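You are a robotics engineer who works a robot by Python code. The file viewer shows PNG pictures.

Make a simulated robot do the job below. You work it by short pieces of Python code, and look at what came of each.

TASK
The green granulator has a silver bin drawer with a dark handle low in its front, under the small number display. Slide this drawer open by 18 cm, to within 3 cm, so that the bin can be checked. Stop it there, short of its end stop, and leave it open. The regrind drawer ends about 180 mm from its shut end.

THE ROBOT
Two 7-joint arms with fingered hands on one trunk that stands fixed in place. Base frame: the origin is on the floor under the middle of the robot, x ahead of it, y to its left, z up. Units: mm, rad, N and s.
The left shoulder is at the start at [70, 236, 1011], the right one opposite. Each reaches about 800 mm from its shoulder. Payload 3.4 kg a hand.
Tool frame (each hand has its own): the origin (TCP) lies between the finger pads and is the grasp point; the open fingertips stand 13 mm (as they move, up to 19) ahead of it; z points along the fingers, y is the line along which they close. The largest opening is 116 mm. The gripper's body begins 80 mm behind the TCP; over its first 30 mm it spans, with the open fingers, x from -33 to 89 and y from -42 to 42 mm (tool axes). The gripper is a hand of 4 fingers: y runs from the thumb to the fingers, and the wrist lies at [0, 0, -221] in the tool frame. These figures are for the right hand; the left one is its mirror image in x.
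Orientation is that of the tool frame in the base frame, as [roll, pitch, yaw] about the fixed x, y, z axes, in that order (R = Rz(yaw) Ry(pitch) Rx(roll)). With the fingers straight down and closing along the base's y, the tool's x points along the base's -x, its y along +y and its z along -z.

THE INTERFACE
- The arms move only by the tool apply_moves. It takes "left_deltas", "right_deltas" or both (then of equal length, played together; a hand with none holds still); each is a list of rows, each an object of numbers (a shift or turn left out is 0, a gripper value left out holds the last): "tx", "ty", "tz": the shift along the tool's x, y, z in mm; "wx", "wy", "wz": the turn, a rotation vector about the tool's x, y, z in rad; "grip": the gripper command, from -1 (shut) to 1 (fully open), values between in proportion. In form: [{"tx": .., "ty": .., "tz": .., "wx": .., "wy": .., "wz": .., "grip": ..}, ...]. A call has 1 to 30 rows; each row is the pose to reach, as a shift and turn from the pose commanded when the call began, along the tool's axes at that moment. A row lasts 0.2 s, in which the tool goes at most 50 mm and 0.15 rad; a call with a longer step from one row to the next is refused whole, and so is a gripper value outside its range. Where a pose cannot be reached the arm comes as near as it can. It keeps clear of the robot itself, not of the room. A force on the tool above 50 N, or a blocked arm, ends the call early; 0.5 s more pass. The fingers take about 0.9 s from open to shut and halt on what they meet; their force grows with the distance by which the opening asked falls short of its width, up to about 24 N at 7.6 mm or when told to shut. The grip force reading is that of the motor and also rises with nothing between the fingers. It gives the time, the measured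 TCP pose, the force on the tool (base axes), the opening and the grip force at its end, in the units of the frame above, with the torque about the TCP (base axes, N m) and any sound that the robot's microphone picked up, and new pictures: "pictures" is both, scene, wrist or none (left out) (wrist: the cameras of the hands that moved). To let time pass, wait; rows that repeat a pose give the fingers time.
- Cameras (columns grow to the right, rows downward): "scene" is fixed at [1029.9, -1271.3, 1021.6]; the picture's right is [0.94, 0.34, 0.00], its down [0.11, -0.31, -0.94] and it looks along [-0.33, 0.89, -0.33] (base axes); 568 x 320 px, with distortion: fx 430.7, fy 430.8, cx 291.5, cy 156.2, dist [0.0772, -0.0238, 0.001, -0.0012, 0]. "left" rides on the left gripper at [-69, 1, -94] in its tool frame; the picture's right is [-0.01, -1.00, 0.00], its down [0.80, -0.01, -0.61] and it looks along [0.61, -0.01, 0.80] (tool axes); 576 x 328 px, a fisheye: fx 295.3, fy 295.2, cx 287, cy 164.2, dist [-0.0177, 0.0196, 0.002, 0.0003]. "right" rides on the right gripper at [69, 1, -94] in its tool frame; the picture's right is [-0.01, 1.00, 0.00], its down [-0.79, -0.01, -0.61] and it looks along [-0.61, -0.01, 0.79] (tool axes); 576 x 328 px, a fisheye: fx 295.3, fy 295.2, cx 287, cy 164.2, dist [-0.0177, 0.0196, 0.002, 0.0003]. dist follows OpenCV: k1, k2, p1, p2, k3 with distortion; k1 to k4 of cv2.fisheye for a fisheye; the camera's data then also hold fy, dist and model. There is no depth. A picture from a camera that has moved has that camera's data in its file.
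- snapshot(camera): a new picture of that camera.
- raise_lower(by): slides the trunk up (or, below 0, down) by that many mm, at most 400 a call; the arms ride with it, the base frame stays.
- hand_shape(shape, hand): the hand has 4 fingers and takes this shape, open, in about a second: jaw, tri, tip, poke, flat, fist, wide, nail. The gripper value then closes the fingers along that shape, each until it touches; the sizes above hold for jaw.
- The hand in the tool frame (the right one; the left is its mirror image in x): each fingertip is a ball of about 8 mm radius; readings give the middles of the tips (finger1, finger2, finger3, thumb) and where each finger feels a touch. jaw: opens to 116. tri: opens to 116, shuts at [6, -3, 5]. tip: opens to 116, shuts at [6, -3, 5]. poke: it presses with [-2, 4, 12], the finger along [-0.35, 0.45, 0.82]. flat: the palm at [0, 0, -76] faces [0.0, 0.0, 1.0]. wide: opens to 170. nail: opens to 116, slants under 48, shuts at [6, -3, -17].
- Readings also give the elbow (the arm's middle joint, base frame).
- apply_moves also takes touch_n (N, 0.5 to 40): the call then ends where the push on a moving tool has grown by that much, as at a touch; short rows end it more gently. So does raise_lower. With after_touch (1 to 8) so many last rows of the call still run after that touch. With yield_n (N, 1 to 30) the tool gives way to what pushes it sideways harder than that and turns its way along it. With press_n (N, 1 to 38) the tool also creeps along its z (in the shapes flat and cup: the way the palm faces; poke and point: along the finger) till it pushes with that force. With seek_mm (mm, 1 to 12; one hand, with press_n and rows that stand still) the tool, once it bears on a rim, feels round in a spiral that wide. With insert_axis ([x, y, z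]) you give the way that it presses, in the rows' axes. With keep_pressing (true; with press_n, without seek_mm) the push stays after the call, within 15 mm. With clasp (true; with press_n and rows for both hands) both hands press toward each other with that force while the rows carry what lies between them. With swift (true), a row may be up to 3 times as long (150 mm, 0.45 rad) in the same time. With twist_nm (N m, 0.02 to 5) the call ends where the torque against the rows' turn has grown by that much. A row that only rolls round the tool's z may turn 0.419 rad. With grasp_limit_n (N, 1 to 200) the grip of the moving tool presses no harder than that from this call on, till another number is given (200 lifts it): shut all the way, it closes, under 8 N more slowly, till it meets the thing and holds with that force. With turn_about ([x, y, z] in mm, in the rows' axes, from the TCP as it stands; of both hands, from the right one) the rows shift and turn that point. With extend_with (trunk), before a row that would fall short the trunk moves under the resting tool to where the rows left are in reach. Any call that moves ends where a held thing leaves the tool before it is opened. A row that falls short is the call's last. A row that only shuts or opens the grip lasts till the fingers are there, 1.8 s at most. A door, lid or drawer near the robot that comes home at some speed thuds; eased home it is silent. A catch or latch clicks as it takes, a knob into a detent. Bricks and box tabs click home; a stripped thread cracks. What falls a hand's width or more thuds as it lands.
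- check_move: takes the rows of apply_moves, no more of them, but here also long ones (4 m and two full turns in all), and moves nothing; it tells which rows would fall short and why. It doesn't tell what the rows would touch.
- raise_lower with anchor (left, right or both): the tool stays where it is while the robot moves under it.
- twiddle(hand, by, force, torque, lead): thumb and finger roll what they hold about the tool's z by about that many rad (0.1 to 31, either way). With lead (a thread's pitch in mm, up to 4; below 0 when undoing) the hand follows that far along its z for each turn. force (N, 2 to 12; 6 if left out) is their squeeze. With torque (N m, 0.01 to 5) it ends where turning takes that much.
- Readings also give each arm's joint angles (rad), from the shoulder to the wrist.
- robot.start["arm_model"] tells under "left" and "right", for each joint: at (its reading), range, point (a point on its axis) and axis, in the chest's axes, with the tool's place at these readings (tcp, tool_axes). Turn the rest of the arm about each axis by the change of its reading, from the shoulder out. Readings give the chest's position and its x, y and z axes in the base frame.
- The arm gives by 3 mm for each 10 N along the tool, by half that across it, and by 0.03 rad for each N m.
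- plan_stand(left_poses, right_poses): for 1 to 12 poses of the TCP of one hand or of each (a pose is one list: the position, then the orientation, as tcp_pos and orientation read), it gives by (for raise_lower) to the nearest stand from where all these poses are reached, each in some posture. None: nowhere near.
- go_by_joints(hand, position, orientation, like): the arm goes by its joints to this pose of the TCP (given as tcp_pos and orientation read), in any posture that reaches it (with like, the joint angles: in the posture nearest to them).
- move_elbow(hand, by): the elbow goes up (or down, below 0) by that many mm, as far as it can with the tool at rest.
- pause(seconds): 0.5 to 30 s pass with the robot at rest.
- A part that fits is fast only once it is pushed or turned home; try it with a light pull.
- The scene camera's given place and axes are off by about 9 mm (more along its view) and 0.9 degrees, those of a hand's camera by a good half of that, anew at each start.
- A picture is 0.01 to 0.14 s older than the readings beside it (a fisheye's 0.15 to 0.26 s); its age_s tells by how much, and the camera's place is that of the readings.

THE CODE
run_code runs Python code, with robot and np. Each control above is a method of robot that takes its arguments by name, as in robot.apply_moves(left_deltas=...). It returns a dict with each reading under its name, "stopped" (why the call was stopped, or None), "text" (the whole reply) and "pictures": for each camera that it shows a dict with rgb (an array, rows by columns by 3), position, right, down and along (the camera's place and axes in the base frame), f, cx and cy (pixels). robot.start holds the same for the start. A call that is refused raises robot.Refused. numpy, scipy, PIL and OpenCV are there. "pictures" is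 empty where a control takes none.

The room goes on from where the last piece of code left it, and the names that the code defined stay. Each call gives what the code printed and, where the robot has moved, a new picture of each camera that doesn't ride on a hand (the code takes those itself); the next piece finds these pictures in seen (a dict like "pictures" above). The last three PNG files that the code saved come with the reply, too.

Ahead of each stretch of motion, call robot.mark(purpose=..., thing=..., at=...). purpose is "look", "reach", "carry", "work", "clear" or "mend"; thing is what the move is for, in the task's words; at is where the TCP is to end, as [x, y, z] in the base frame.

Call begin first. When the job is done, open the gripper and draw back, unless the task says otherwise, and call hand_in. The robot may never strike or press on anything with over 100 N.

Request:
begin()

```text
The code runs in /workdir/runs/start0.
time_s: 0.0
left_tcp_pos: [456.2, 178.2, 633.3]
left_orientation: [-3.14, 0.0, 3.141]
left_ft_force: [0.2, 0.2, -0.5]
left_ft_torque: [0.01, -0.02, 0.0]
left_gripper_width: 115.9
left_gripper_force: 0.0
left_shape: jaw
left_fingertips: [[-18.9, 66.2, 5.3], [18.7, 65.9, 4.8], [19.5, -66.1, 4.8], [-19.5, -65.4, 4.9]]
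left_joint angles: [0.269, -0.021, -0.159, 1.737, 0.024, -2.004, 1.74]
left_elbow: [170.5, 224.0, 754.2]
right_tcp_pos: [429.4, -182.1, 562.5]
right_orientation: [-3.141, -0.001, -3.141]
right_ft_force: [0.0, -0.2, 0.1]
right_ft_torque: [-0.01, 0.0, -0.03]
right_gripper_width: 115.9
right_gripper_force: 0.0
right_shape: jaw
right_fingertips: [[19.0, 65.4, 4.5], [-18.8, 66.8, 5.7], [-18.7, -66.1, 5.1], [19.1, -65.3, 4.6]]
right_joint angles: [0.346, 0.503, -0.675, 1.691, 0.602, -1.651, -0.923]
right_elbow: [173.4, -353.4, 782.1]
trunk travel left (down, up): [-517.0, 423.0]
chest position: [1.4, -0.2, 1011.0]
chest axes: [[1.0, 0.0004, -0.0023], [-0.0004, 1.0, 0.0003], [0.0023, -0.0003, 1.0]]
at 0 s; pictures: scene
```

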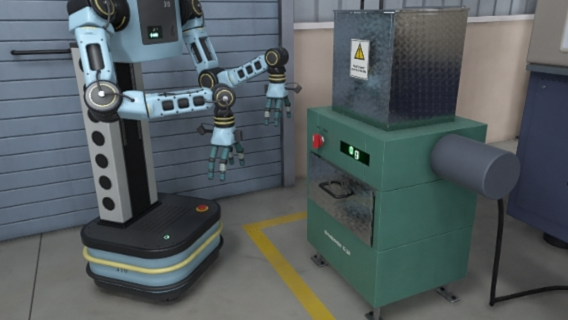

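```python
import numpy as np, cv2
from PIL import Image
print(robot.start.keys())
print(robot.start['arm_model'])
P={}
for c in ['scene','left','right']:
    r=robot.snapshot(camera=c)
    p=r['pictures'][c]
    P[c]=p
    print(c,{k:v for k,v in p.items() if k!='rgb'})
def save(img,name,s=2):
    im=Image.fromarray(np.asarray(img).astype(np.uint8)); im=im.resize((int(im.width*s),int(im.height*s)),Image.LANCZOS); im.save(name)
save(P['scene']['rgb'],'scene0.png',3)
save(P['left']['rgb'],'left0.png',2)
save(P['right']['rgb'],'right0.png',2)
```

```text
dict_keys(['stopped', 'text', 'time_s', 'left_tcp_pos', 'left_orientation', 'left_ft_force', 'left_ft_torque', 'left_gripper_width', 'left_gripper_force', 'left_shape', 'left_fingertips', 'left_joint angles', 'left_elbow', 'right_tcp_pos', 'right_orientation', 'right_ft_force', 'right_ft_torque', 'right_gripper_width', 'right_gripper_force', 'right_shape', 'right_fingertips', 'right_joint angles', 'right_elbow', 'trunk travel left (down, up)', 'chest position', 'chest axes', 'pictures', 'arm_model'])
{'left': {'at': [0.26878, -0.02094, -0.1583, 1.73643, 0.02409, -2.00381, 1.73957], 'range': [[-1.15192, 2.96706], [-0.40143, 2.56563], [-2.56563, 2.56563], [0.03491, 2.51327], [-2.86234, 2.86234], [-2.00713, 2.00713], [-3.00197, 3.00197]], 'point': [[67.7, 169.5, 0.2], [67.7, 236.4, 0.2], [89.7, 234.7, -78.9], [168.2, 226.1, -255.6], [267.0, 210.0, -240.5], [451.4, 178.6, -153.3], [451.6, 178.6, -208.3]], 'axis': [[0.0, -1.0, 0.0003], [0.9635, 0.0001, 0.2678], [-0.2678, 0.0213, 0.9632], [-0.1575, -0.9873, -0.0219], [-0.8934, 0.1519, -0.4228], [-0.1675, -0.9859, -0.0002], [-0.0035, 0.0004, 1.0]], 'slides': [False, False, False, False, False, False, False], 'tcp': [452.2, 178.6, -374.7], 'tool_axes': [[-1.0, -0.0004, -0.0035], [-0.0004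, 1.0, -0.0004], [0.0035, -0.0004, -1.0]]}, 'right': {'at': [0.34523, 0.50231, -0.67544, 1.69122, 0.60161, -1.65021, -0.92363], 'range': [[-1.15192, 2.96706], [-0.40143, 2.56563], [-2.56563, 2.56563], [0.03491, 2.51327], [-2.86234, 2.86234], [-2.00713, 2.00713], [-3.00197, 3.00197]], 'point': [[67.7, -168.8, 0.3], [67.7, -235.7, 0.3], [92.2, -275.3, -67.3], [173.3, -351.8, -225.5], [261.8, -305.1, -241.1], [425.8, -180.9, -224.2], [426.0, -180.9, -279.2]], 'axis': [[0.0, -1.0, 0.0003], [-0.9402, -0.0001, -0.3406], [0.2985, -0.4817, -0.8239], [0.4599, -0.6838, 0.5664], [0.7943, 0.602, 0.0818], [0.6038, -0.7971, 0.0028], [0.0036, -0.0007, -1.0]], 'slides': [False, False, False, False, False, False, False], 'tcp': [426.6, -181.1, -445.6], 'tool_axes': [[-1.0, -0.001, -0.0036], [-0.001, 1.0, -0.0007], [0.0036, -0.0007, -1.0]]}}
scene {'position': array([ 1029.9, -1271.3,  1021.6]), 'right': array([0.9387, 0.3446, 0.    ]), 'down': array([ 0.1142, -0.3111, -0.9435]), 'along': array([-0.3251,  0.8857, -0.3314]), 'f': 430.7, 'cx': 291.5, 'cy': 156.2, 'fy': 430.8, 'dist': array([ 0.0772, -0.0238,  0.001 , -0.0012,  0.    ]), 'model': 'radial', 'age_s': 0.083}
left {'position': array([524. , 180.2, 728.1]), 'right': array([ 0.0097, -1.    , -0.0014]), 'down': array([-0.7937, -0.0085,  0.6083]), 'along': array([-0.6083, -0.0048, -0.7937]), 'f': 295.3, 'cx': 287.0, 'cy': 164.2, 'fy': 295.2, 'dist': array([-0.0177,  0.0196,  0.002 ,  0.0003]), 'model': 'fisheye', 'age_s': 0.176}
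right {'position': array([ 359.5, -181.5,  658.7]), 'right': array([7.9e-03, 1.0e+00, 7.0e-04]), 'down': array([ 0.796 , -0.0067,  0.6054]), 'along': array([ 0.6054, -0.0042, -0.796 ]), 'f': 295.3, 'cx': 287.0, 'cy': 164.2, 'fy': 295.2, 'dist': array([-0.0177,  0.0196,  0.002 ,  0.0003]), 'model': 'fisheye', 'age_s': 0.172}
at 0 s; pictures: scene0.png, left0.png, right0.png
```

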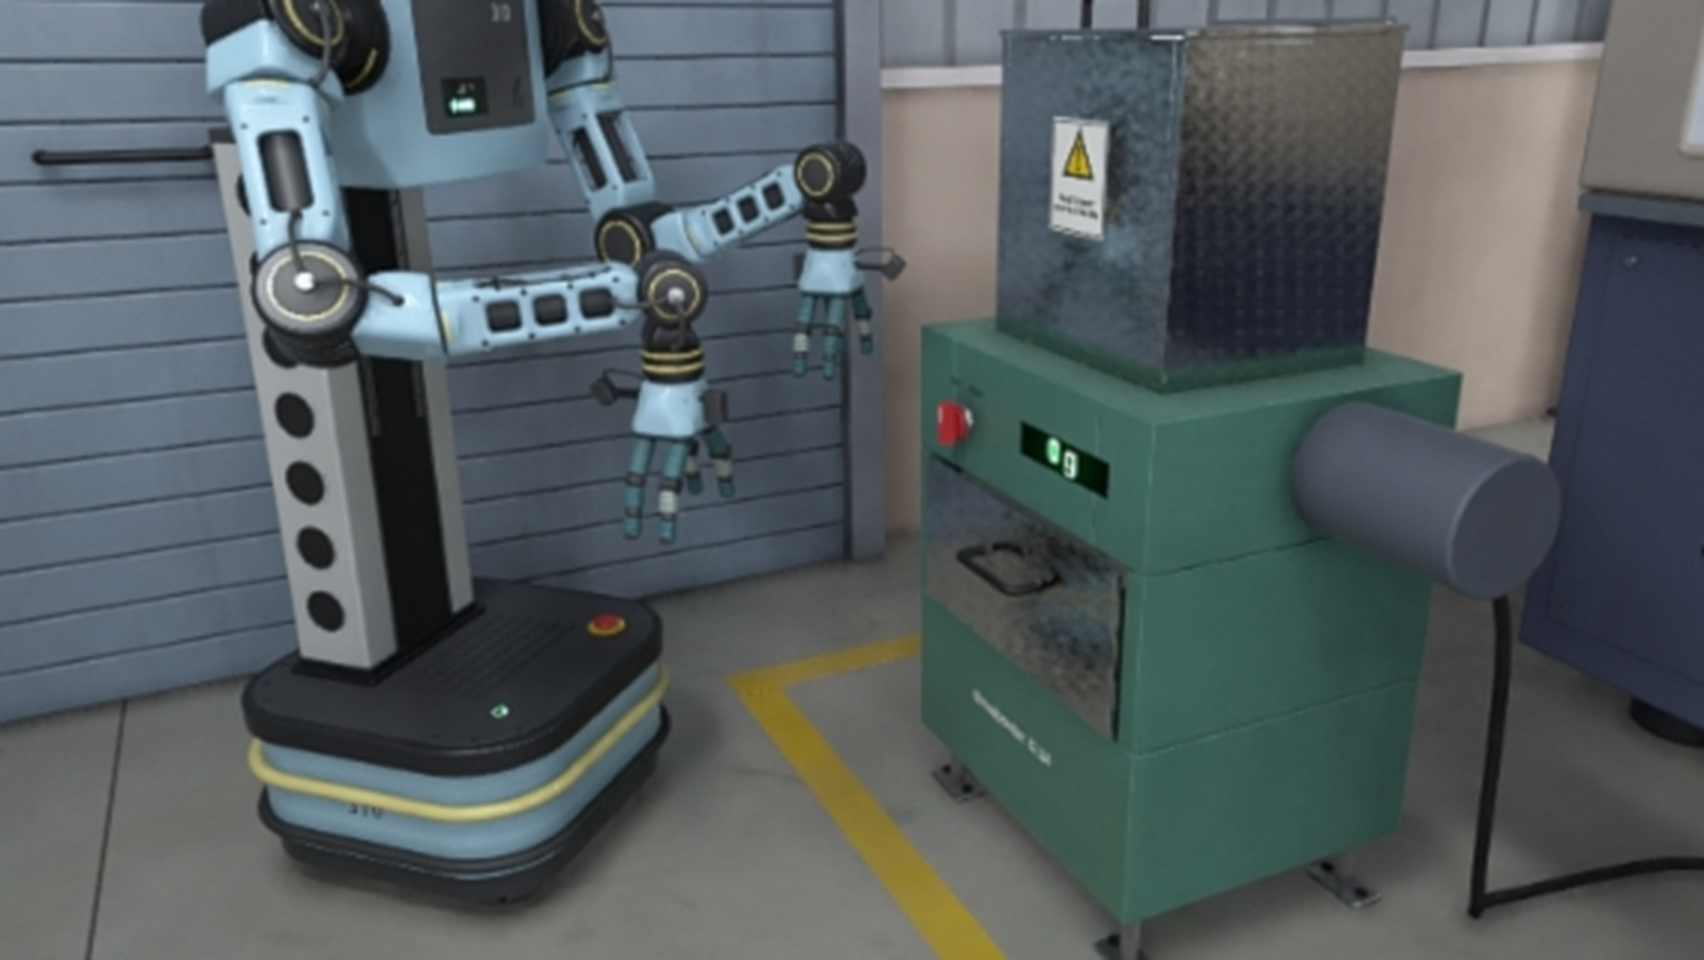

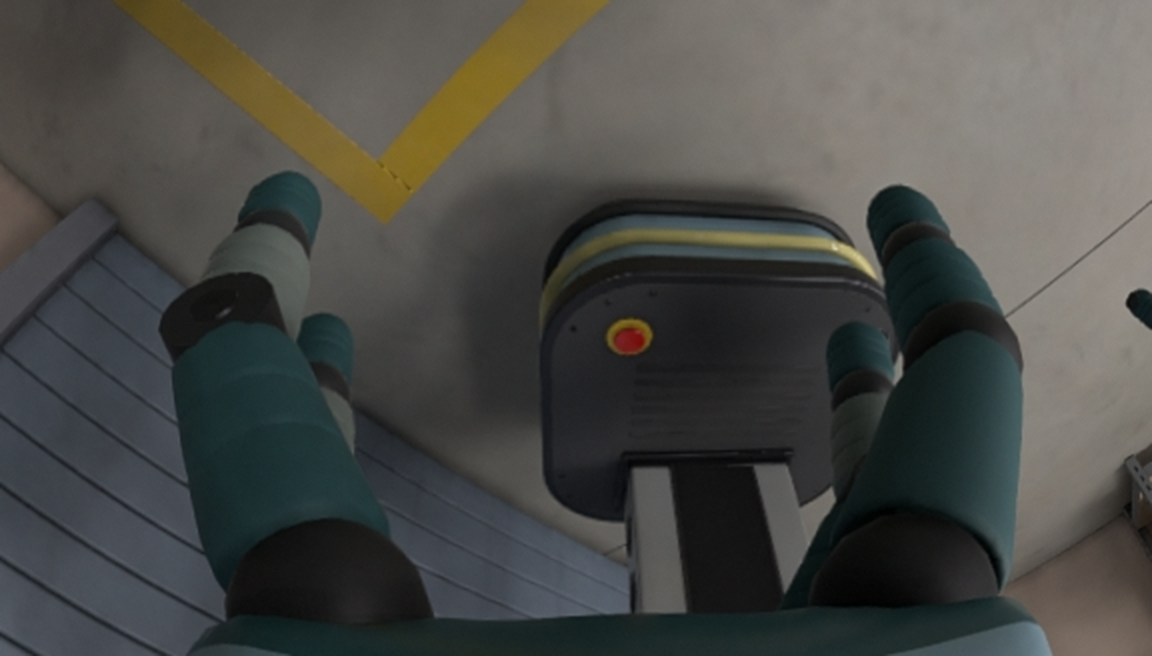

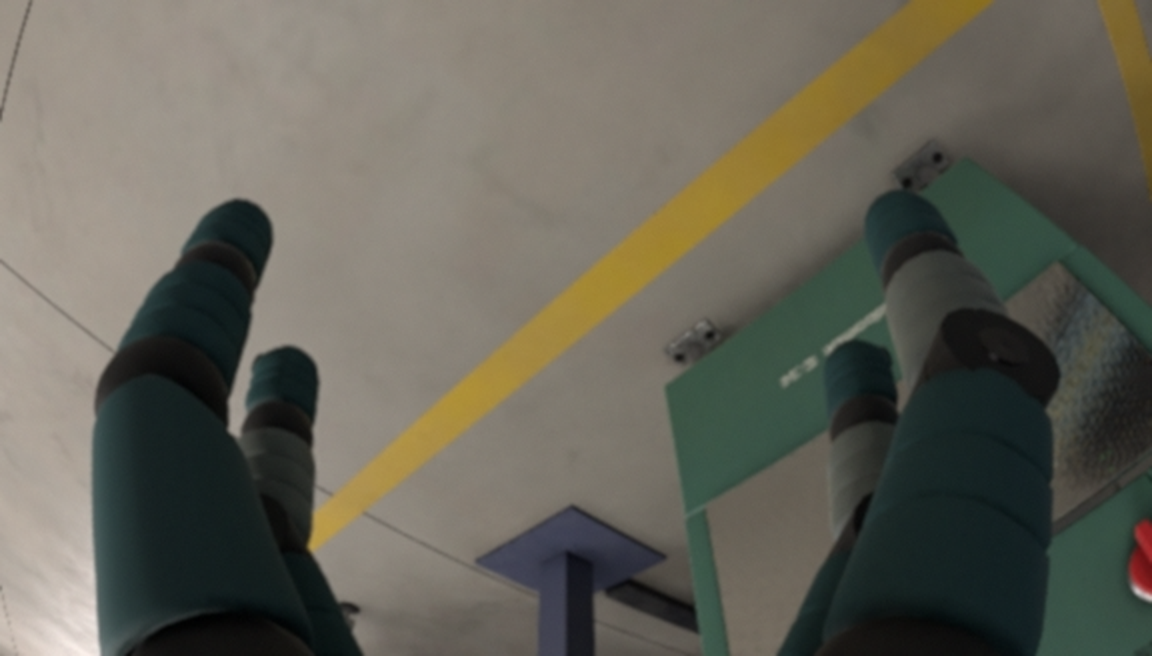

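```python
def ray(p,u,v):
    K=np.array([[p['f'],0,p['cx']],[0,p.get('fy',p['f']),p['cy']],[0,0,1.]])
    pt=np.array([[[u,v]]],float)
    if p['model']=='fisheye': n=cv2.fisheye.undistortPoints(pt,K,np.array(p['dist'],float).reshape(4,1))[0,0]
    else: n=cv2.undistortPoints(pt,K,np.array(p['dist'],float))[0,0]
    d=n[0]*np.array(p['right'])+n[1]*np.array(p['down'])+np.array(p['along'])
    return np.array(p['position'],float), d/np.linalg.norm(d)
def proj(p,X):
    X=np.atleast_2d(np.array(X,float))-p['position']
    c=np.stack([X@p['right'],X@p['down'],X@p['along']],1)
    K=np.array([[p['f'],0,p['cx']],[0,p.get('fy',p['f']),p['cy']],[0,0,1.]])
    if p['model']=='fisheye': o=cv2.fisheye.projectPoints(c.reshape(-1,1,3),np.zeros(3),np.zeros(3),K,np.array(p['dist'],float).reshape(4,1))[0]
    else: o=cv2.projectPoints(c.reshape(-1,1,3),np.zeros(3),np.zeros(3),K,np.array(p['dist'],float))[0]
    return o.reshape(-1,2)
def tri(*rays):
    A=np.zeros((3,3));b=np.zeros(3)
    for o,d in rays:
        M=np.eye(3)-np.outer(d,d);A+=M;b+=M@o
    X=np.linalg.solve(A,b)
    return X,[np.linalg.norm((np.eye(3)-np.outer(d,d))@(X-o)) for o,d in rays]
def px(u,v,s): return ((u+0.5)/s-0.5,(v+0.5)/s-0.5)
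pairs={'bodyBL':((922,722),(966,157)),'bodyBR':((1128,922),(666,385)),'drBL':((928,595),(1060,262)),'drBR':((1115,740),(706,510)),'footL':((958,783),(922,166)),'seamR':((1133,757),(686,515))}
for k,(a,b) in pairs.items():
    X,e=tri(ray(P['scene'],*px(*a,3)),ray(P['right'],*px(*b,2)))
    print(k,X.round(1),np.round(e,1))
def crop(img,x0,y0,x1,y1,name,s=8):
    im=Image.fromarray(np.asarray(img)[y0:y1,x0:x1]); im.resize((im.width*s,im.height*s),Image.BICUBIC).save(name)
# average several frames
def avg(cam,n=6):
    L=[robot.snapshot(camera=cam)['pictures'][cam] for _ in range(n)]
    p=dict(L[-1]); p['rgb']=np.mean([l['rgb'] for l in L],0).round().astype(np.uint8); return p
S0=avg('scene')
crop(S0['rgb'],295,125,405,265,'c1.png',8)
crop(np.clip(S0['rgb']*1.8,0,255).astype(np.uint8),310,170,365,210,'c2.png',20)
for k in ['left','right']:
    print(k,proj(P['scene'],robot.start[k+'_tcp_pos'])*3)
```

```text
bodyBL [540.  273.2  80.4] [8.8 8.8]
bodyBR [883.8 -66.6  87.8] [3.9 3.9]
drBL [553.8 246.8 295. ] [11.2 11.2]
drBR [857.3 -53.6 304.3] [8.4 8.4]
footL [592.4 277.8 -11.7] [6.9 6.9]
seamR [878.5 -70.  296.5] [6.9 6.9]
left [[842.92443218 347.22608106]]
right [[688.61372724 494.02545894]]
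at 0 s; pictures: c1.png, c2.png
```

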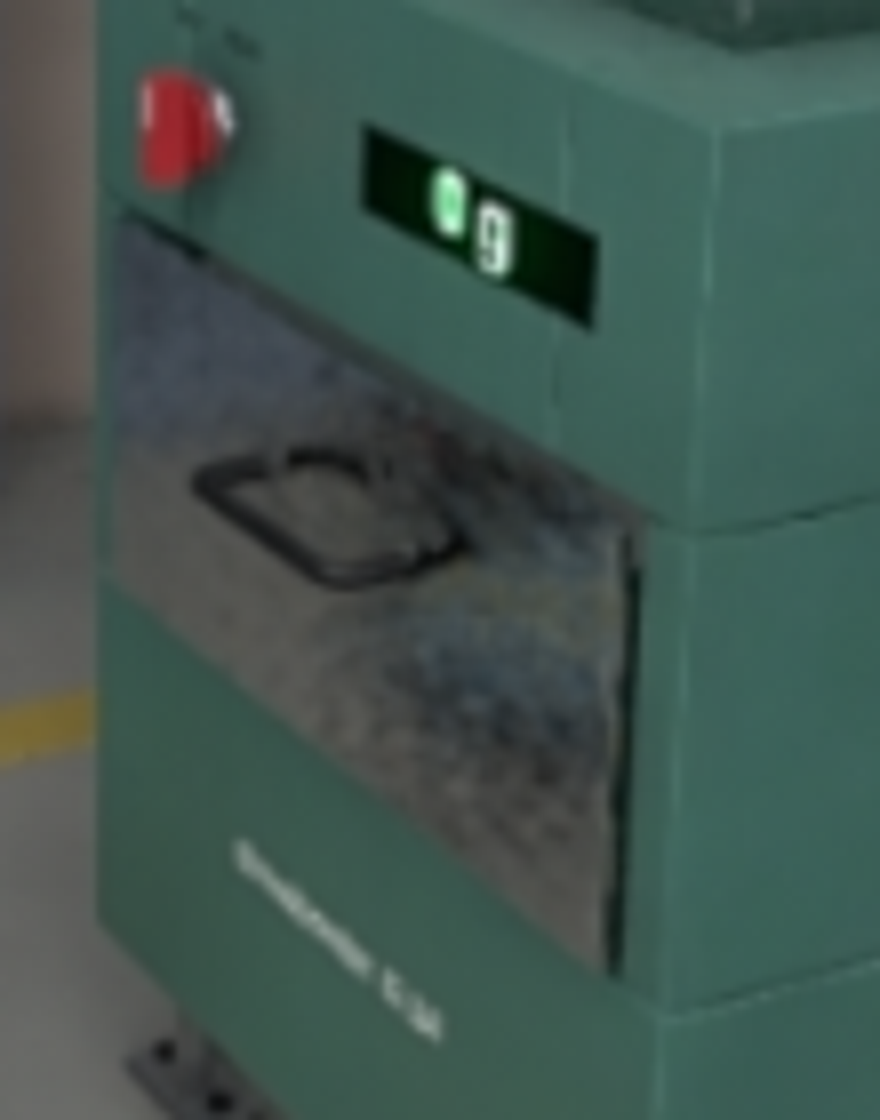

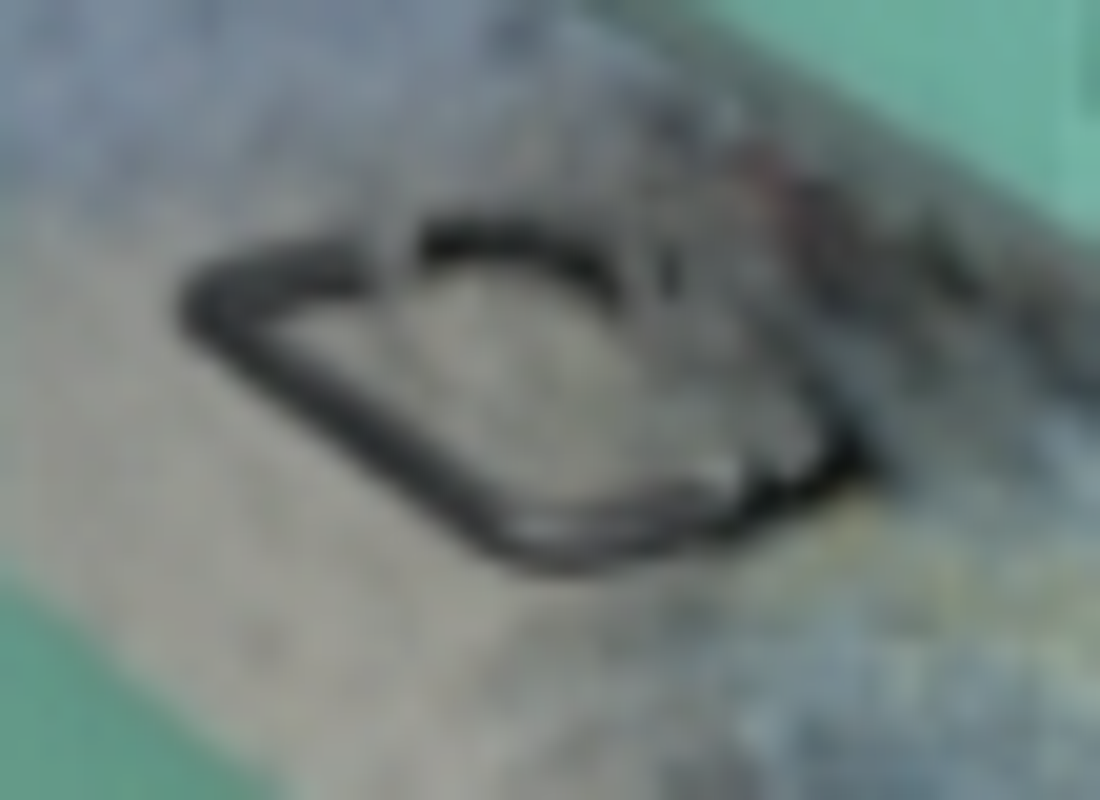

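```python
from scipy.spatial.transform import Rotation as Rot
def RT(r,h): return Rot.from_euler('xyz',r[h+'_orientation']).as_matrix(), np.array(r[h+'_tcp_pos'],float)
tips={}
for h in ['left','right']:
    R,t=RT(robot.start,h)
    tips[h]=np.array([R@np.array(f)+t for f in robot.start[h+'_fingertips']])
    print(h,tips[h].round(1),proj(S0,tips[h]).round(1))
def overlay(p,box,s,pts,name,gain=1.0):
    x0,y0,x1,y1=box
    im=cv2.resize(np.clip(p['rgb'][y0:y1,x0:x1]*gain,0,255).astype(np.uint8),None,fx=s,fy=s,interpolation=cv2.INTER_CUBIC)
    for i,(u,v) in enumerate(pts):
        c=(int(round((u-x0+0.5)*s-0.5)),int(round((v-y0+0.5)*s-0.5)))
        cv2.circle(im,c,3,(255,0,0),-1); cv2.putText(im,str(i),(c[0]+5,c[1]),0,0.5,(255,255,0),1)
    Image.fromarray(im).save(name)
overlay(S0,(190,80,310,190),9,np.vstack([proj(S0,tips['left']),proj(S0,tips['right'])]),'o1.png',1.5)
R0=avg('right'); L0=avg('left')
overlay(R0,(0,0,576,328),2,proj(R0,tips['right']),'o2.png',1.5)
overlay(R0,(320,60,576,328),4,[],'o3.png',1.6)
```

```text
left [[475.1 244.4 627.9]
 [437.5 244.1 628.4]
 [436.7 112.1 628.6]
 [475.7 112.8 628.5]] [[291.9 113.6]
 [282.7 112.7]
 [269.2 120.8]
 [279.3 121.7]]
right [[ 410.4 -116.7  558. ]
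 [ 448.2 -115.3  556.7]
 [ 448.1 -248.2  557.4]
 [ 410.3 -247.4  558. ]] [[234.  158.6]
 [244.9 160.2]
 [224.6 174.6]
 [213.2 172.7]]
at 0 s; pictures: o1.png, o2.png, o3.png
```

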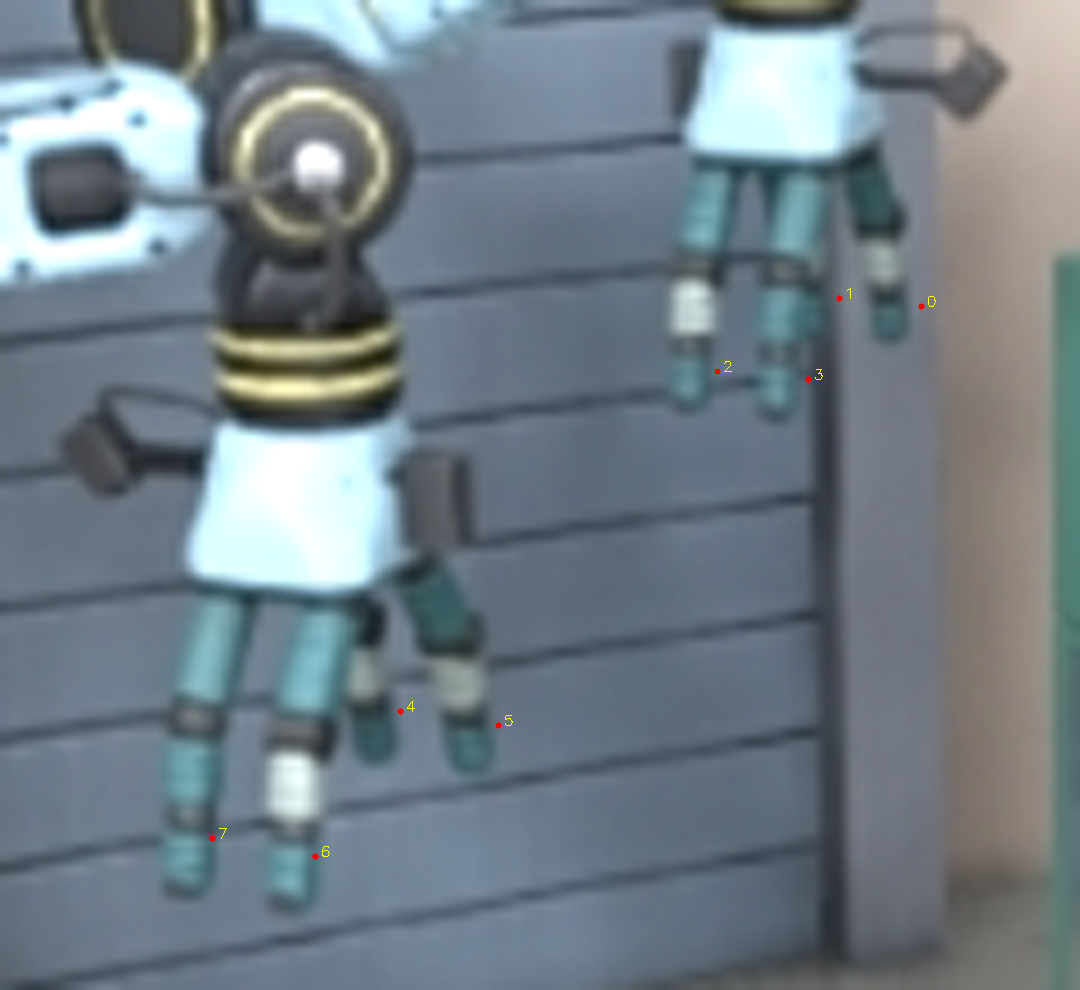

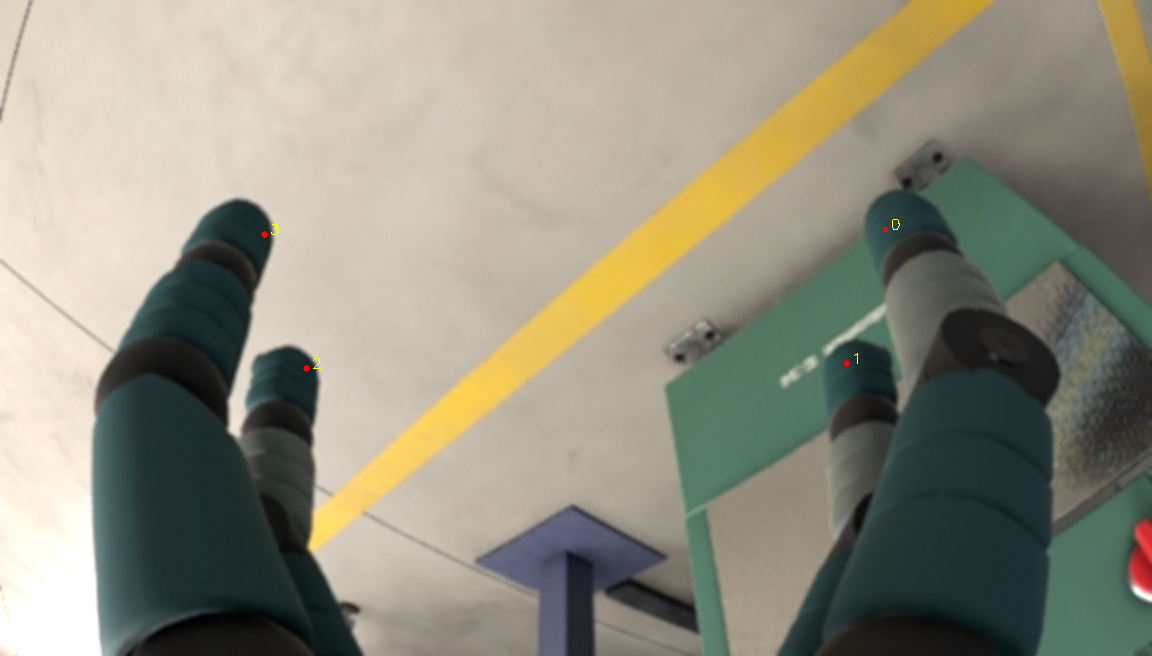

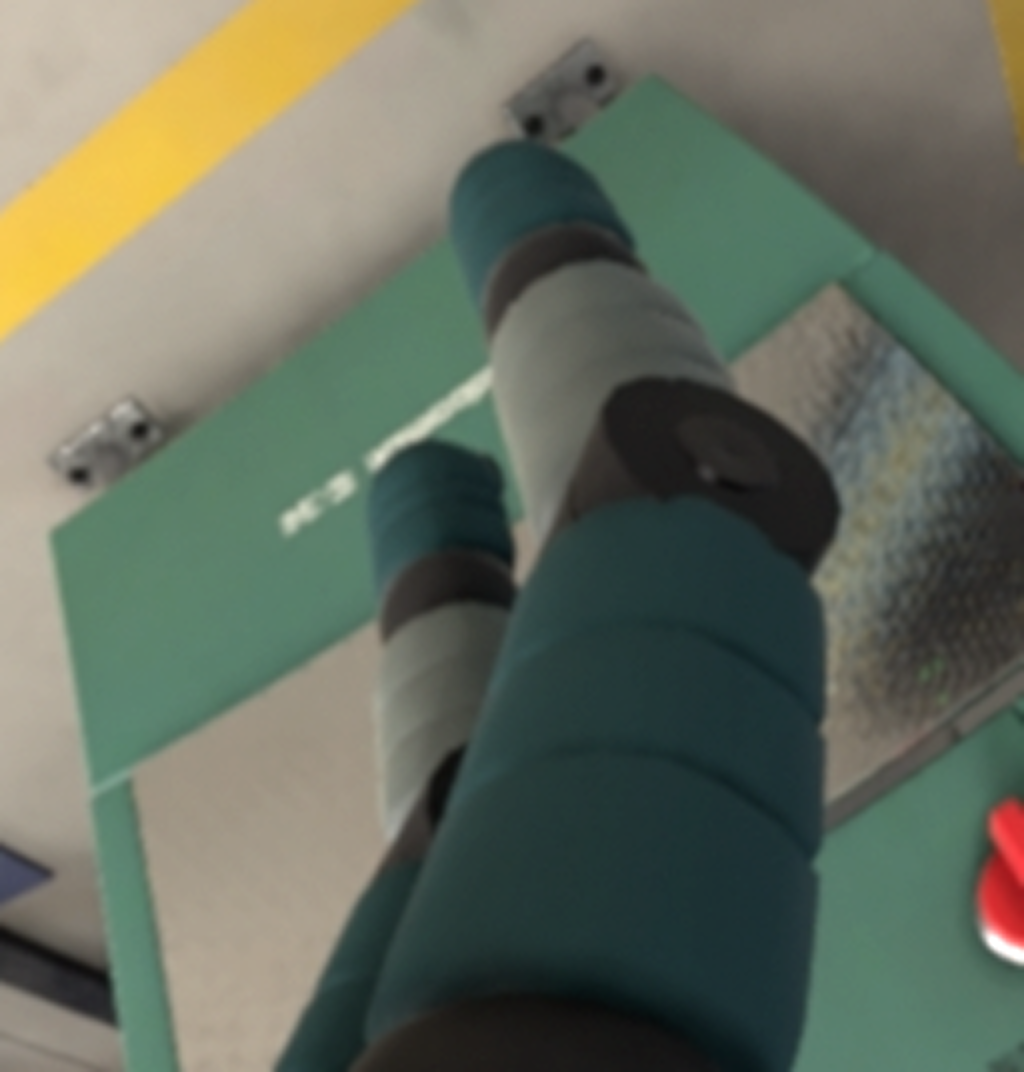

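```python
from scipy.optimize import least_squares
def adj(p,d):
    q=dict(p); Rm=Rot.from_rotvec(d[3:6]).as_matrix()
    q['position']=np.array(p['position'])+d[:3]
    for k in ['right','down','along']: q[k]=Rm@np.array(p[k])
    return q
def cp(u,v,s,x0=0,y0=0): return np.array([(u+0.5)/s-0.5+x0,(v+0.5)/s-0.5+y0])
alltips=np.vstack([tips['left'],tips['right']])
tobs={0:(889,322),2:(688,391),3:(777,399),4:(374,742),5:(469,752),6:(290,888),7:(187,873)}
# machine frame: a = along the front (to the robot's right), n = outward, z
def MF(m):
    yaw=m[2]; inn=np.array([np.cos(yaw),np.sin(yaw),0]); a=np.array([np.sin(yaw),-np.cos(yaw),0])
    return np.array([m[0],m[1],0]),a,-inn
def model(m):
    o,a,n=MF(m); W,zb,zs,zt,w,zd0,zd1,th,D=m[3:12]; Z=np.array([0,0,1.])
    f=lambda s,z,d=0:o+a*s+Z*z+n*d
    return dict(BL=f(-W,zb),BR=f(W,zb),SL=f(-W,zs),SR=f(W,zs),TL=f(-W,zt),TR=f(W,zt),dBL=f(-w,zd0,th),dBR=f(w,zd0,th),dTL=f(-w,zd1,th),dTR=f(w,zd1,th),TRb=f(W,zt,-D),BRb=f(W,zb,-D))
sobs=dict(BL=cp(98,920,8,295,125),BR=cp(1128,922,3),SR=cp(664,1018,8,295,125),SL=cp(98,575,8,295,125),TL=cp(922,326,3),TR=cp(716,128,8,295,125),dBR=cp(606,970,8,295,125),dTR=cp(622,530,8,295,125),dTL=cp(113,218,8,295,125),dBL=cp(113,587,8,295,125),TRb=cp(1463,374,3),BRb=cp(1399,829,3))
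robs=dict(BL=cp(652,72,4,320,60),BR=cp(50,535,4,320,60),SL=cp(877,250,4,320,60),SR=cp(92,797,4,320,60),dBL=cp(836,283,4,320,60),dBR=cp(132,780,4,320,60))
ycorner=dict(scene=cp(728,680,3),left=cp(387,223,2))
def res(x):
    s=adj(S0,x[:6]); r=adj(R0,x[6:12]); l=adj(L0,x[12:18]); M=model(x[18:30]); out=[]
    out+=list(x[:3]/6)+list(x[3:6]/0.01)+list(x[6:9]/3)+list(x[9:12]/0.006)+list(x[12:15]/3)+list(x[15:18]/0.006)
    for i,o in tobs.items(): out+=list((proj(s,alltips[i])[0]-cp(*o,9,190,80))/0.7)
    for k,o in sobs.items(): out+=list((proj(s,M[k])[0]-o)/0.7)
    for k,o in robs.items(): out+=list((proj(r,M[k])[0]-o)/0.6)
    Y=[x[30],x[31],0]
    out+=list((proj(s,Y)[0]-ycorner['scene'])/1)+list((proj(l,Y)[0]-ycorner['left'])/1)
    out+=[(x[18+10]-8)/8]
    return np.array(out)
x0=np.r_[np.zeros(18),712,103,0.78,240,80,300,680,215,300,500,8,450,400,450]
sol=least_squares(res,x0,x_scale='jac'); x=sol.x
print(x.round(4)); print(res(x).round(1))
Sc=adj(S0,x[:6]); m=x[18:30]; o,a,n=MF(m); print(o,a,n,np.degrees(m[2]))
def onplane(p,uv,d):
    c,v=ray(p,*uv); t=((o+n*d-c)@n)/(v@n); X=c+t*v; return X,round((X-o)@a,1),round(X[2],1)
for d in [m[10]]:
    print('feet',onplane(Sc,cp(400,262,20,310,170),d),onplane(Sc,cp(735,505,20,310,170),d))
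for d in [30,35,40,45,50,55,60]:
    print(d,onplane(Sc,cp(205,305,20,310,170),d)[1:],onplane(Sc,cp(365,428,20,310,170),d)[1:],onplane(Sc,cp(515,540,20,310,170),d)[1:])
```

```text
[ 2.451100e+00  1.867800e+00 -9.038000e-01  2.200000e-03  1.210000e-02
 -8.600000e-03  2.346300e+00 -5.081000e-01 -5.780800e+00 -0.000000e+00
  6.000000e-03 -7.000000e-03 -3.275000e-01 -3.229000e-01  5.060000e-02
 -9.000000e-04  1.000000e-03  8.000000e-04  7.114614e+02  9.706470e+01
  7.906000e-01  2.391853e+02  9.202840e+01  2.971732e+02  6.580179e+02
  2.093273e+02  3.043128e+02  4.933788e+02  7.829500e+00  3.987808e+02
  1.515896e+02  4.432846e+02]
[ 0.4  0.3 -0.2  0.2  1.2 -0.9  0.8 -0.2 -1.9 -0.   1.  -1.2 -0.1 -0.1
  0.  -0.1  0.2  0.1  0.4  1.2 -0.1  0.8  0.3  0.7 -0.1 -0.3  0.5  0.3
 -0.1 -0.3 -0.2 -0.4 -0.2  0.4 -1.2  0.7  0.4  0.  -0.2 -1.7 -0.3  0.1
  0.5  0.5 -0.2  0.1  1.  -0.1 -0.3  0.2 -0.4 -1.8 -0.5 -0.6  0.4  0.1
  0.1  0.2  0.5  0.8 -0.5 -0.3  0.3 -0.3  0.1  0.9 -0.6 -1.4  0.2 -0.2
  0.1  0.1 -0. ]
[711.46140543  97.06474464   0.        ] [ 0.71079637 -0.70339784  0.        ] [-0.70339784 -0.71079637 -0.        ] 45.29974691054158
feet (array([672.5816073 , 124.52479889, 425.16283815]), np.float64(-47.0), np.float64(425.2)) (array([751.5793773 ,  46.34929943, 422.01562809]), np.float64(64.2), np.float64(422.0))
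30 (np.float64(-78.6), np.float64(409.2)) (np.float64(-20.8), np.float64(407.4)) (np.float64(30.2), np.float64(406.4))
35 (np.float64(-69.7), np.float64(413.5)) (np.float64(-12.3), np.float64(411.6)) (np.float64(38.3), np.float64(410.7))
40 (np.float64(-60.9), np.float64(417.7)) (np.float64(-3.8), np.float64(415.9)) (np.float64(46.4), np.float64(415.0))
45 (np.float64(-52.0), np.float64(422.0)) (np.float64(4.6), np.float64(420.2)) (np.float64(54.5), np.float64(419.2))
50 (np.float64(-43.2), np.float64(426.3)) (np.float64(13.1), np.float64(424.5)) (np.float64(62.6), np.float64(423.5))
55 (np.float64(-34.3), np.float64(430.5)) (np.float64(21.5), np.float64(428.8)) (np.float64(70.7), np.float64(427.8))
60 (np.float64(-25.4), np.float64(434.8)) (np.float64(30.0), np.float64(433.1)) (np.float64(78.8), np.float64(432.1))
at 0 s; pictures: none, as the robot has not moved
```

```python
Z=np.array([0,0,1.])
H=o+n*46+a*3+Z*420
def Rg(t):
    z=-n*np.cos(t)-Z*np.sin(t); xx=-a; return np.stack([xx,np.cross(z,xx),z],1)
def eul(R): return list(Rot.from_matrix(R).as_euler('xyz'))
for t in [0,0.17,0.3]:
    ps=[list(H+n*d)+eul(Rg(t)) for d in [-10,100,180,270]]
    r=robot.plan_stand(right_poses=ps); print(t,r.get('text'))
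def floor(p,u,v,s,z=0):
    c,d=ray(p,*px(u,v,s)); return (c+d*(z-c[2])/d[2]).round()
print('wall',floor(Sc,0,725,3),floor(Sc,845,560,3),floor(Sc,915,535,3))
print('estop',tri(ray(Sc,*px(605,625,3)),ray(L0,*px(629,338,2))))
print('knob',onplane(Sc,px(945,425,3),30))
Rc=adj(R0,x[6:12])
print('post',floor(Rc,572,506,2),floor(Rc,478,562,2),floor(Rc,665,555,2))
AM=robot.start['arm_model']
def fk(h,q,chest):
    A=AM[h]; T=np.eye(4); pts=[]
    for i in range(7):
        p=np.array(A['point'][i]); ax=np.array(A['axis'][i]); ax=ax/np.linalg.norm(ax)
        pts.append((T@np.r_[p,1])[:3]+chest)
        R=Rot.from_rotvec(ax*(q[i]-A['at'][i])).as_matrix(); M=np.eye(4); M[:3,:3]=R; M[:3,3]=p-R@p; T=T@M
    return T[:3,:3]@np.array(A['tool_axes']).T,(T@np.r_[A['tcp'],1])[:3]+chest,np.array(pts)
def ik(h,R,t,q0,chest,w=3):
    rg=np.array(AM[h]['range'])
    def f(q):
        Rq,tq,_=fk(h,q,chest); return np.r_[tq-t,300*Rot.from_matrix(R.T@Rq).as_rotvec(),w*(q-q0)]
    s=least_squares(f,np.clip(q0,rg[:,0]+1e-3,rg[:,1]-1e-3),bounds=(rg[:,0],rg[:,1])); return s.x,np.linalg.norm(s.fun[:6])
for hh in [280,330,380]:
  for t in [0,0.17]:
    q=np.array(robot.start['right_joint angles']); ch=np.array([1.4,-0.2,1011-hh])
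    for d in [120,-10,180,270]:
        q,e=ik('right',Rg(t),H+n*d,q,ch); print(hh,t,d,q.round(2),round(e,1),fk('right',q,ch)[2][3].round())
```

```text
0 by: -500.0
0.17 by: -500.0
0.3 by: -500.0
wall [-848.  -23.    0.] [154. 972.   0.] [ 247. 1144.    0.]
estop (array([137.44485491, 119.29481656, 243.97458317]), [np.float64(3.2609161831116267), np.float64(3.260916183111543)])
knob (array([605.29873657, 159.91620861, 563.67037673]), np.float64(-119.7), np.float64(563.7))
post [1265. -200.    0.] [1480. -407.    0.] [1455.   -6.    0.]
280 0 120 [ 0.16 -0.2   0.06  1.34  1.43 -0.81 -1.68] 0.1 [ 140. -183.  471.]
280 0 -10 [ 0.76 -0.32  0.26  0.41  1.66 -0.69 -2.22] 0.6 [ 271. -157.  562.]
280 0 180 [ 0.01 -0.2   0.15  1.54  1.4  -0.94 -1.63] 0.1 [  99. -185.  463.]
280 0 270 [-0.2  -0.14  0.26  1.76  1.51 -1.07 -1.61] 0.0 [  44. -206.  459.]
280 0.17 120 [ 0.16 -0.03 -0.15  1.47  1.21 -0.68 -1.25] 0.1 [ 142. -224.  466.]
280 0.17 -10 [ 0.65 -0.26 -0.08  0.72  1.37 -0.53 -1.63] 0.2 [ 251. -163.  538.]
280 0.17 180 [-0.01 -0.02 -0.03  1.67  1.22 -0.81 -1.27] 0.1 [  96. -229.  458.]
280 0.17 270 [-0.23  0.06  0.11  1.88  1.37 -0.92 -1.32] 0.0 [  34. -255.  459.]
330 0 120 [ 0.14 -0.13 -0.04  1.52  1.34 -0.75 -1.42] 0.1 [ 137. -199.  417.]
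330 0 -10 [ 0.6  -0.31  0.03  0.82  1.47 -0.61 -1.78] 0.2 [ 241. -153.  484.]
330 0 180 [-0.01 -0.11  0.05  1.72  1.35 -0.86 -1.4 ] 0.1 [  95. -207.  409.]
330 0 270 [-0.22 -0.04  0.19  1.93  1.48 -0.99 -1.41] 0.0 [  36. -229.  408.]
330 0.17 120 [ 0.18  0.03 -0.2   1.62  1.07 -0.7  -0.99] 0.1 [ 147. -238.  418.]
330 0.17 -10 [ 0.6  -0.2  -0.23  0.97  1.15 -0.53 -1.21] 0.1 [ 244. -176.  478.]
330 0.17 180 [ 0.01  0.07 -0.09  1.82  1.12 -0.8  -1.02] 0.1 [ 102. -252.  409.]
330 0.17 270 [-0.23  0.16  0.08  2.03  1.3  -0.88 -1.1 ] 0.0 [  36. -281.  412.]
380 0 120 [ 0.17 -0.05 -0.12  1.67  1.21 -0.71 -1.15] 0.1 [ 143. -218.  367.]
380 0 -10 [ 0.58 -0.26 -0.13  1.03  1.31 -0.56 -1.43] 0.1 [ 237. -163.  426.]
380 0 180 [ 0.01 -0.03 -0.02  1.86  1.25 -0.82 -1.16] 0.1 [ 100. -228.  358.]
380 0 270 [-0.22  0.04  0.14  2.07  1.42 -0.93 -1.2 ] 0.0 [  39. -252.  358.]
380 0.17 120 [ 0.22  0.03 -0.2   1.74  0.93 -0.79 -0.79] 0.0 [ 158. -240.  371.]
380 0.17 -10 [ 0.61 -0.18 -0.26  1.12  0.94 -0.59 -0.93] 0.1 [ 246. -180.  429.]
380 0.17 180 [ 0.06  0.09 -0.1   1.94  1.01 -0.86 -0.81] 0.1 [ 114. -259.  361.]
380 0.17 270 [-0.19  0.18  0.09  2.16  1.21 -0.94 -0.89] 0.0 [  48. -288.  362.]
at 0 s; pictures: scene
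```

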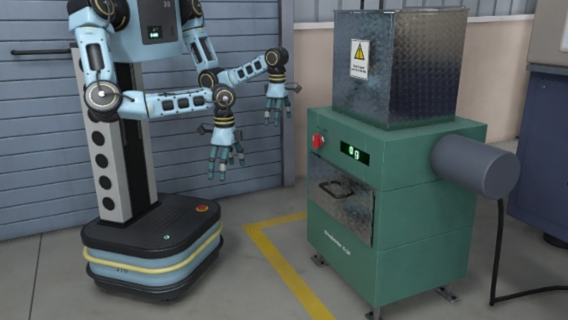

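```python
def Rg2(t,yw):
    return Rot.from_rotvec([0,0,yw]).as_matrix()@Rg(t)
for t,yw in [(0,0),(0.17,0),(0.35,0),(0.17,-0.15),(0.35,-0.15)]:
    out=[]
    for d in [-10,100,180,270]:
        r=robot.plan_stand(right_poses=[list(H+n*d)+eul(Rg2(t,yw))]); out.append(r.get('by'))
    print(t,yw,out)
def rows_for(R0_,t0,poses,grips=None):
    rows=[]
    for i,(R,t) in enumerate(poses):
        d=R0_.T@(t-t0); w=Rot.from_matrix(R0_.T@R).as_rotvec()
        row=dict(tx=float(d[0]),ty=float(d[1]),tz=float(d[2]),wx=float(w[0]),wy=float(w[1]),wz=float(w[2]))
        if grips is not None and grips[i] is not None: row['grip']=float(grips[i])
        rows.append(row)
    return rows
Rr,tr=RT(robot.start,'right'); Rl,tl=RT(robot.start,'left')
for hh in [330,400]:
    print(hh,robot.check_move(right_deltas=rows_for(Rr,tr,[(Rg(0.1),H+n*d+Z*hh) for d in [130,60,-10,180,270]]))['text'])
```

```text
0 0 [-500.0, -400.0, -300.0, -300.0]
0.17 0 [-500.0, -300.0, -300.0, -200.0]
0.35 0 [-500.0, -300.0, -200.0, -200.0]
0.17 -0.15 [-500.0, -300.0, -300.0, -200.0]
0.35 -0.15 [-500.0, -300.0, -200.0, -200.0]
330 every row is in reach
right fingertips at the last pose, as now bent (base frame): [[485.0, -107.0, 816.0], [512.0, -134.0, 816.0], [503.0, -143.0, 685.0], [476.0, -117.0, 685.0]]
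400 every row is in reach
right fingertips at the last pose, as now bent (base frame): [[485.0, -107.0, 886.0], [512.0, -134.0, 886.0], [503.0, -143.0, 755.0], [476.0, -117.0, 755.0]]
at 0 s; pictures: scene
```

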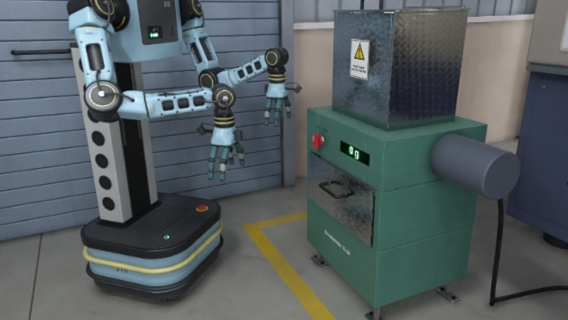

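```python
def ease(N,acc=0.25):
    t=np.arange(1,N+1)/N; v=1/(1-acc)
    return np.where(t<acc,v*t*t/(2*acc),np.where(t>1-acc,1-v*(1-t)**2/(2*acc),v*(t-acc/2)))
def line(Ra,ta,Rb,tb,N,acc=0.25):
    w=Rot.from_matrix(Ra.T@Rb).as_rotvec()
    return [(Ra@Rot.from_rotvec(w*s).as_matrix(),ta+(tb-ta)*s) for s in ease(N,acc)]
TILT=0.1
RG=Rg(TILT)
T1=H+n*115+Z*185
N=15
rr=rows_for(Rr,tr,line(Rr,tr,RG,T1,N),list(1-ease(N)))
TL1=np.array([350,320,620.])
lr=rows_for(Rl,tl,line(Rl,tl,Rl,TL1,N))
print(T1,np.linalg.norm(Rot.from_matrix(Rr.T@RG).as_rotvec()))
print(robot.check_move(left_deltas=lr,right_deltas=rr)['text'])
```

```text
[600.34674188 -19.48366394 605.        ] 1.6311214035807404
every row is in reach
left fingertips at the last pose, as now bent (base frame): [[367.0, 386.0, 616.0], [329.0, 386.0, 616.0], [329.0, 254.0, 616.0], [367.0, 254.0, 616.0]]
right fingertips at the last pose, as now bent (base frame): [[594.0, 3.0, 671.0], [621.0, -24.0, 671.0], [612.0, -33.0, 540.0], [585.0, -6.0, 540.0]]
at 0 s; pictures: scene
```

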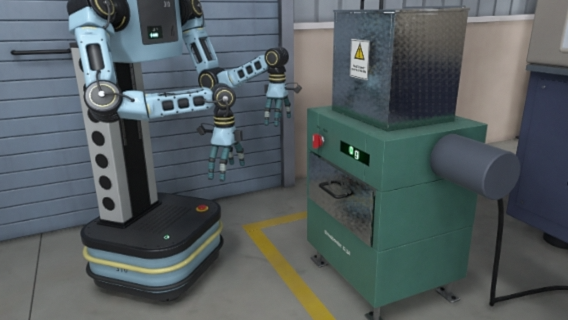

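```python
robot.mark(purpose='reach',thing='dark handle of the bin drawer',at=[float(v) for v in H])
r=robot.apply_moves(left_deltas=lr,right_deltas=rr,pictures='wrist')
print(r['text'])
R1=avg('right',4)
overlay(R1,(0,0,576,328),2,proj(R1,[H-a*55,H,H+a*55]),'r1.png',1.3)
```

```text
time_s: 4.0
left_tcp_pos: [348.7, 320.6, 621.5]
left_orientation: [-3.14, 0.0, 3.141]
left_ft_force: [-0.6, 0.8, 0.0]
left_ft_torque: [0.01, -0.01, -0.01]
left_gripper_width: 115.9
left_gripper_force: 0.0
left_shape: jaw
left_fingertips: [[-18.9, 66.2, 5.3], [18.7, 65.9, 4.8], [19.5, -66.1, 4.8], [-19.5, -65.4, 4.9]]
left_joint angles: [-0.159, 0.318, 0.138, 2.114, 0.363, -1.969, 1.625]
left_elbow: [55.8, 327.4, 750.4]
right_tcp_pos: [599.7, -18.4, 604.5]
right_orientation: [1.671, 0.002, 2.361]
right_ft_force: [-0.2, 0.6, 1.3]
right_ft_torque: [-0.01, -0.01, 0.02]
right_gripper_width: 57.7
right_gripper_force: 0.1
right_shape: jaw
right_fingertips: [[19.1, 36.6, 4.8], [-19.8, 37.4, 4.3], [-19.2, -37.0, 5.1], [19.2, -36.2, 4.6]]
right_joint angles: [0.262, -0.101, -0.052, 0.967, 1.731, -0.705, -1.976]
right_elbow: [170.6, -206.5, 755.2]
left joints allow a turn about the tool's z of: [5.236, -1.571]
right joints allow a turn about the tool's z of: [5.411, -0.873]
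trunk travel left (down, up): [-517.0, 423.0]
chest position: [1.9, 1.3, 1010.9]
chest axes: [[1.0, 0.0, -0.0018], [0.0, 1.0, -0.0007], [0.0018, 0.0007, 1.0]]
at 4 s; pictures: scene, r1.png
```

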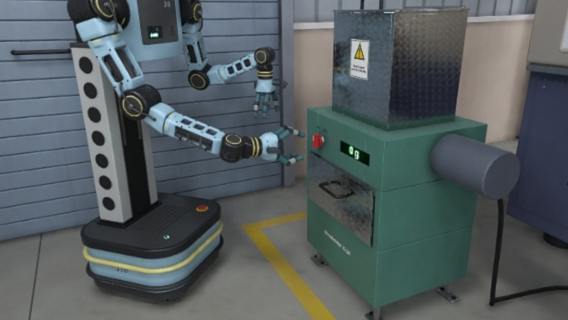

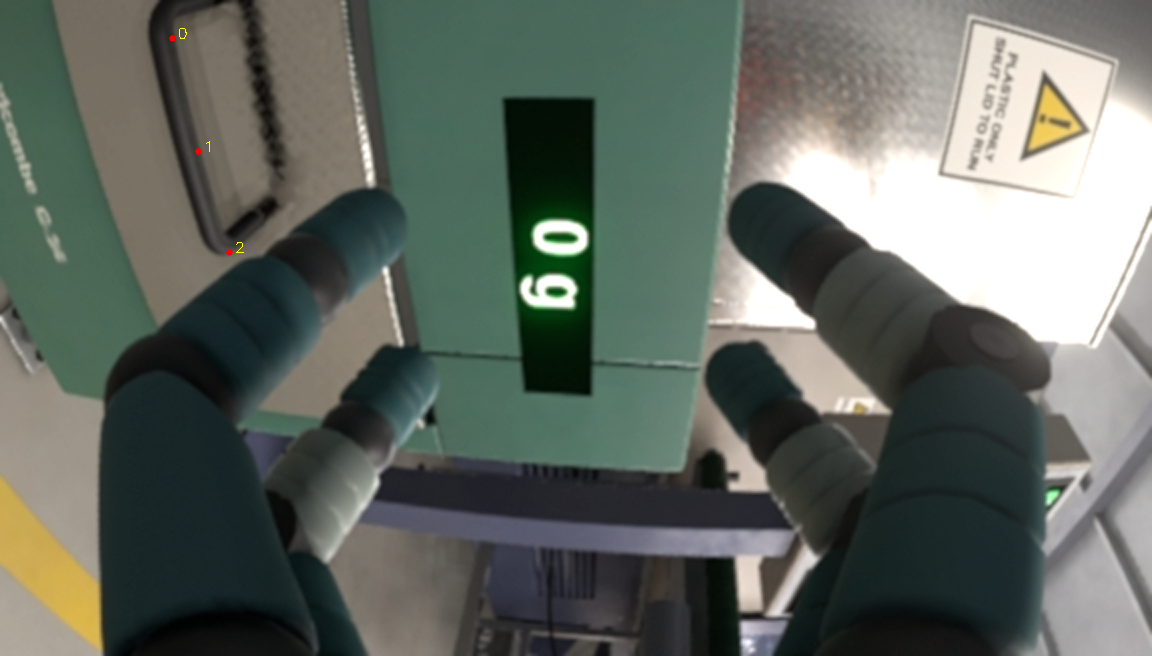

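```python
S1=avg('scene',4); r1=r
r=robot.raise_lower(by=-185)
print(r['stopped'],r['right_tcp_pos'],r['left_tcp_pos'],r['time_s'])
if r['stopped'] is None:
    r=robot.raise_lower(by=-165,anchor='right')
print(r['text'])
R2=avg('right',4); S2=avg('scene',4); r2=r
overlay(R2,(0,0,576,328),2,proj(R2,[H-a*55,H,H+a*55]),'r2.png',1.3)
```

```text
None [599.7, -18.7, 420.1] [346.6, 320.6, 437.8] 6.8
time_s: 9.8
left_tcp_pos: [348.4, 320.9, 271.5]
left_orientation: [-3.14, 0.0, 3.141]
left_ft_force: [-0.5, 0.7, 0.4]
left_ft_torque: [0.02, 0.01, 0.0]
left_gripper_width: 115.9
left_gripper_force: 0.0
left_shape: jaw
left_fingertips: [[-18.9, 66.2, 5.3], [18.7, 65.9, 4.8], [19.5, -66.1, 4.8], [-19.5, -65.4, 4.9]]
left_joint angles: [-0.161, 0.332, 0.133, 2.115, 0.377, -1.963, 1.639]
left_elbow: [56.0, 326.8, 402.9]
right_tcp_pos: [599.8, -18.6, 419.9]
right_orientation: [1.671, 0.001, 2.361]
right_ft_force: [-0.3, -0.1, 0.5]
right_ft_torque: [0.01, 0.0, 0.02]
right_gripper_width: 57.7
right_gripper_force: 0.1
right_shape: jaw
right_fingertips: [[19.1, 36.6, 4.8], [-19.8, 37.4, 4.3], [-19.2, -37.0, 5.1], [19.2, -36.2, 4.6]]
right_joint angles: [0.197, 0.061, -0.237, 1.639, 1.145, -0.639, -0.998]
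right_elbow: [155.8, -241.5, 398.1]
trunk travel left (down, up): [-167.0, 773.0]
chest position: [2.0, 1.1, 661.0]
chest axes: [[1.0, 0.0, -0.0019], [0.0, 1.0, -0.0006], [0.0019, 0.0006, 1.0]]
at 10 s; pictures: scene, r2.png
```

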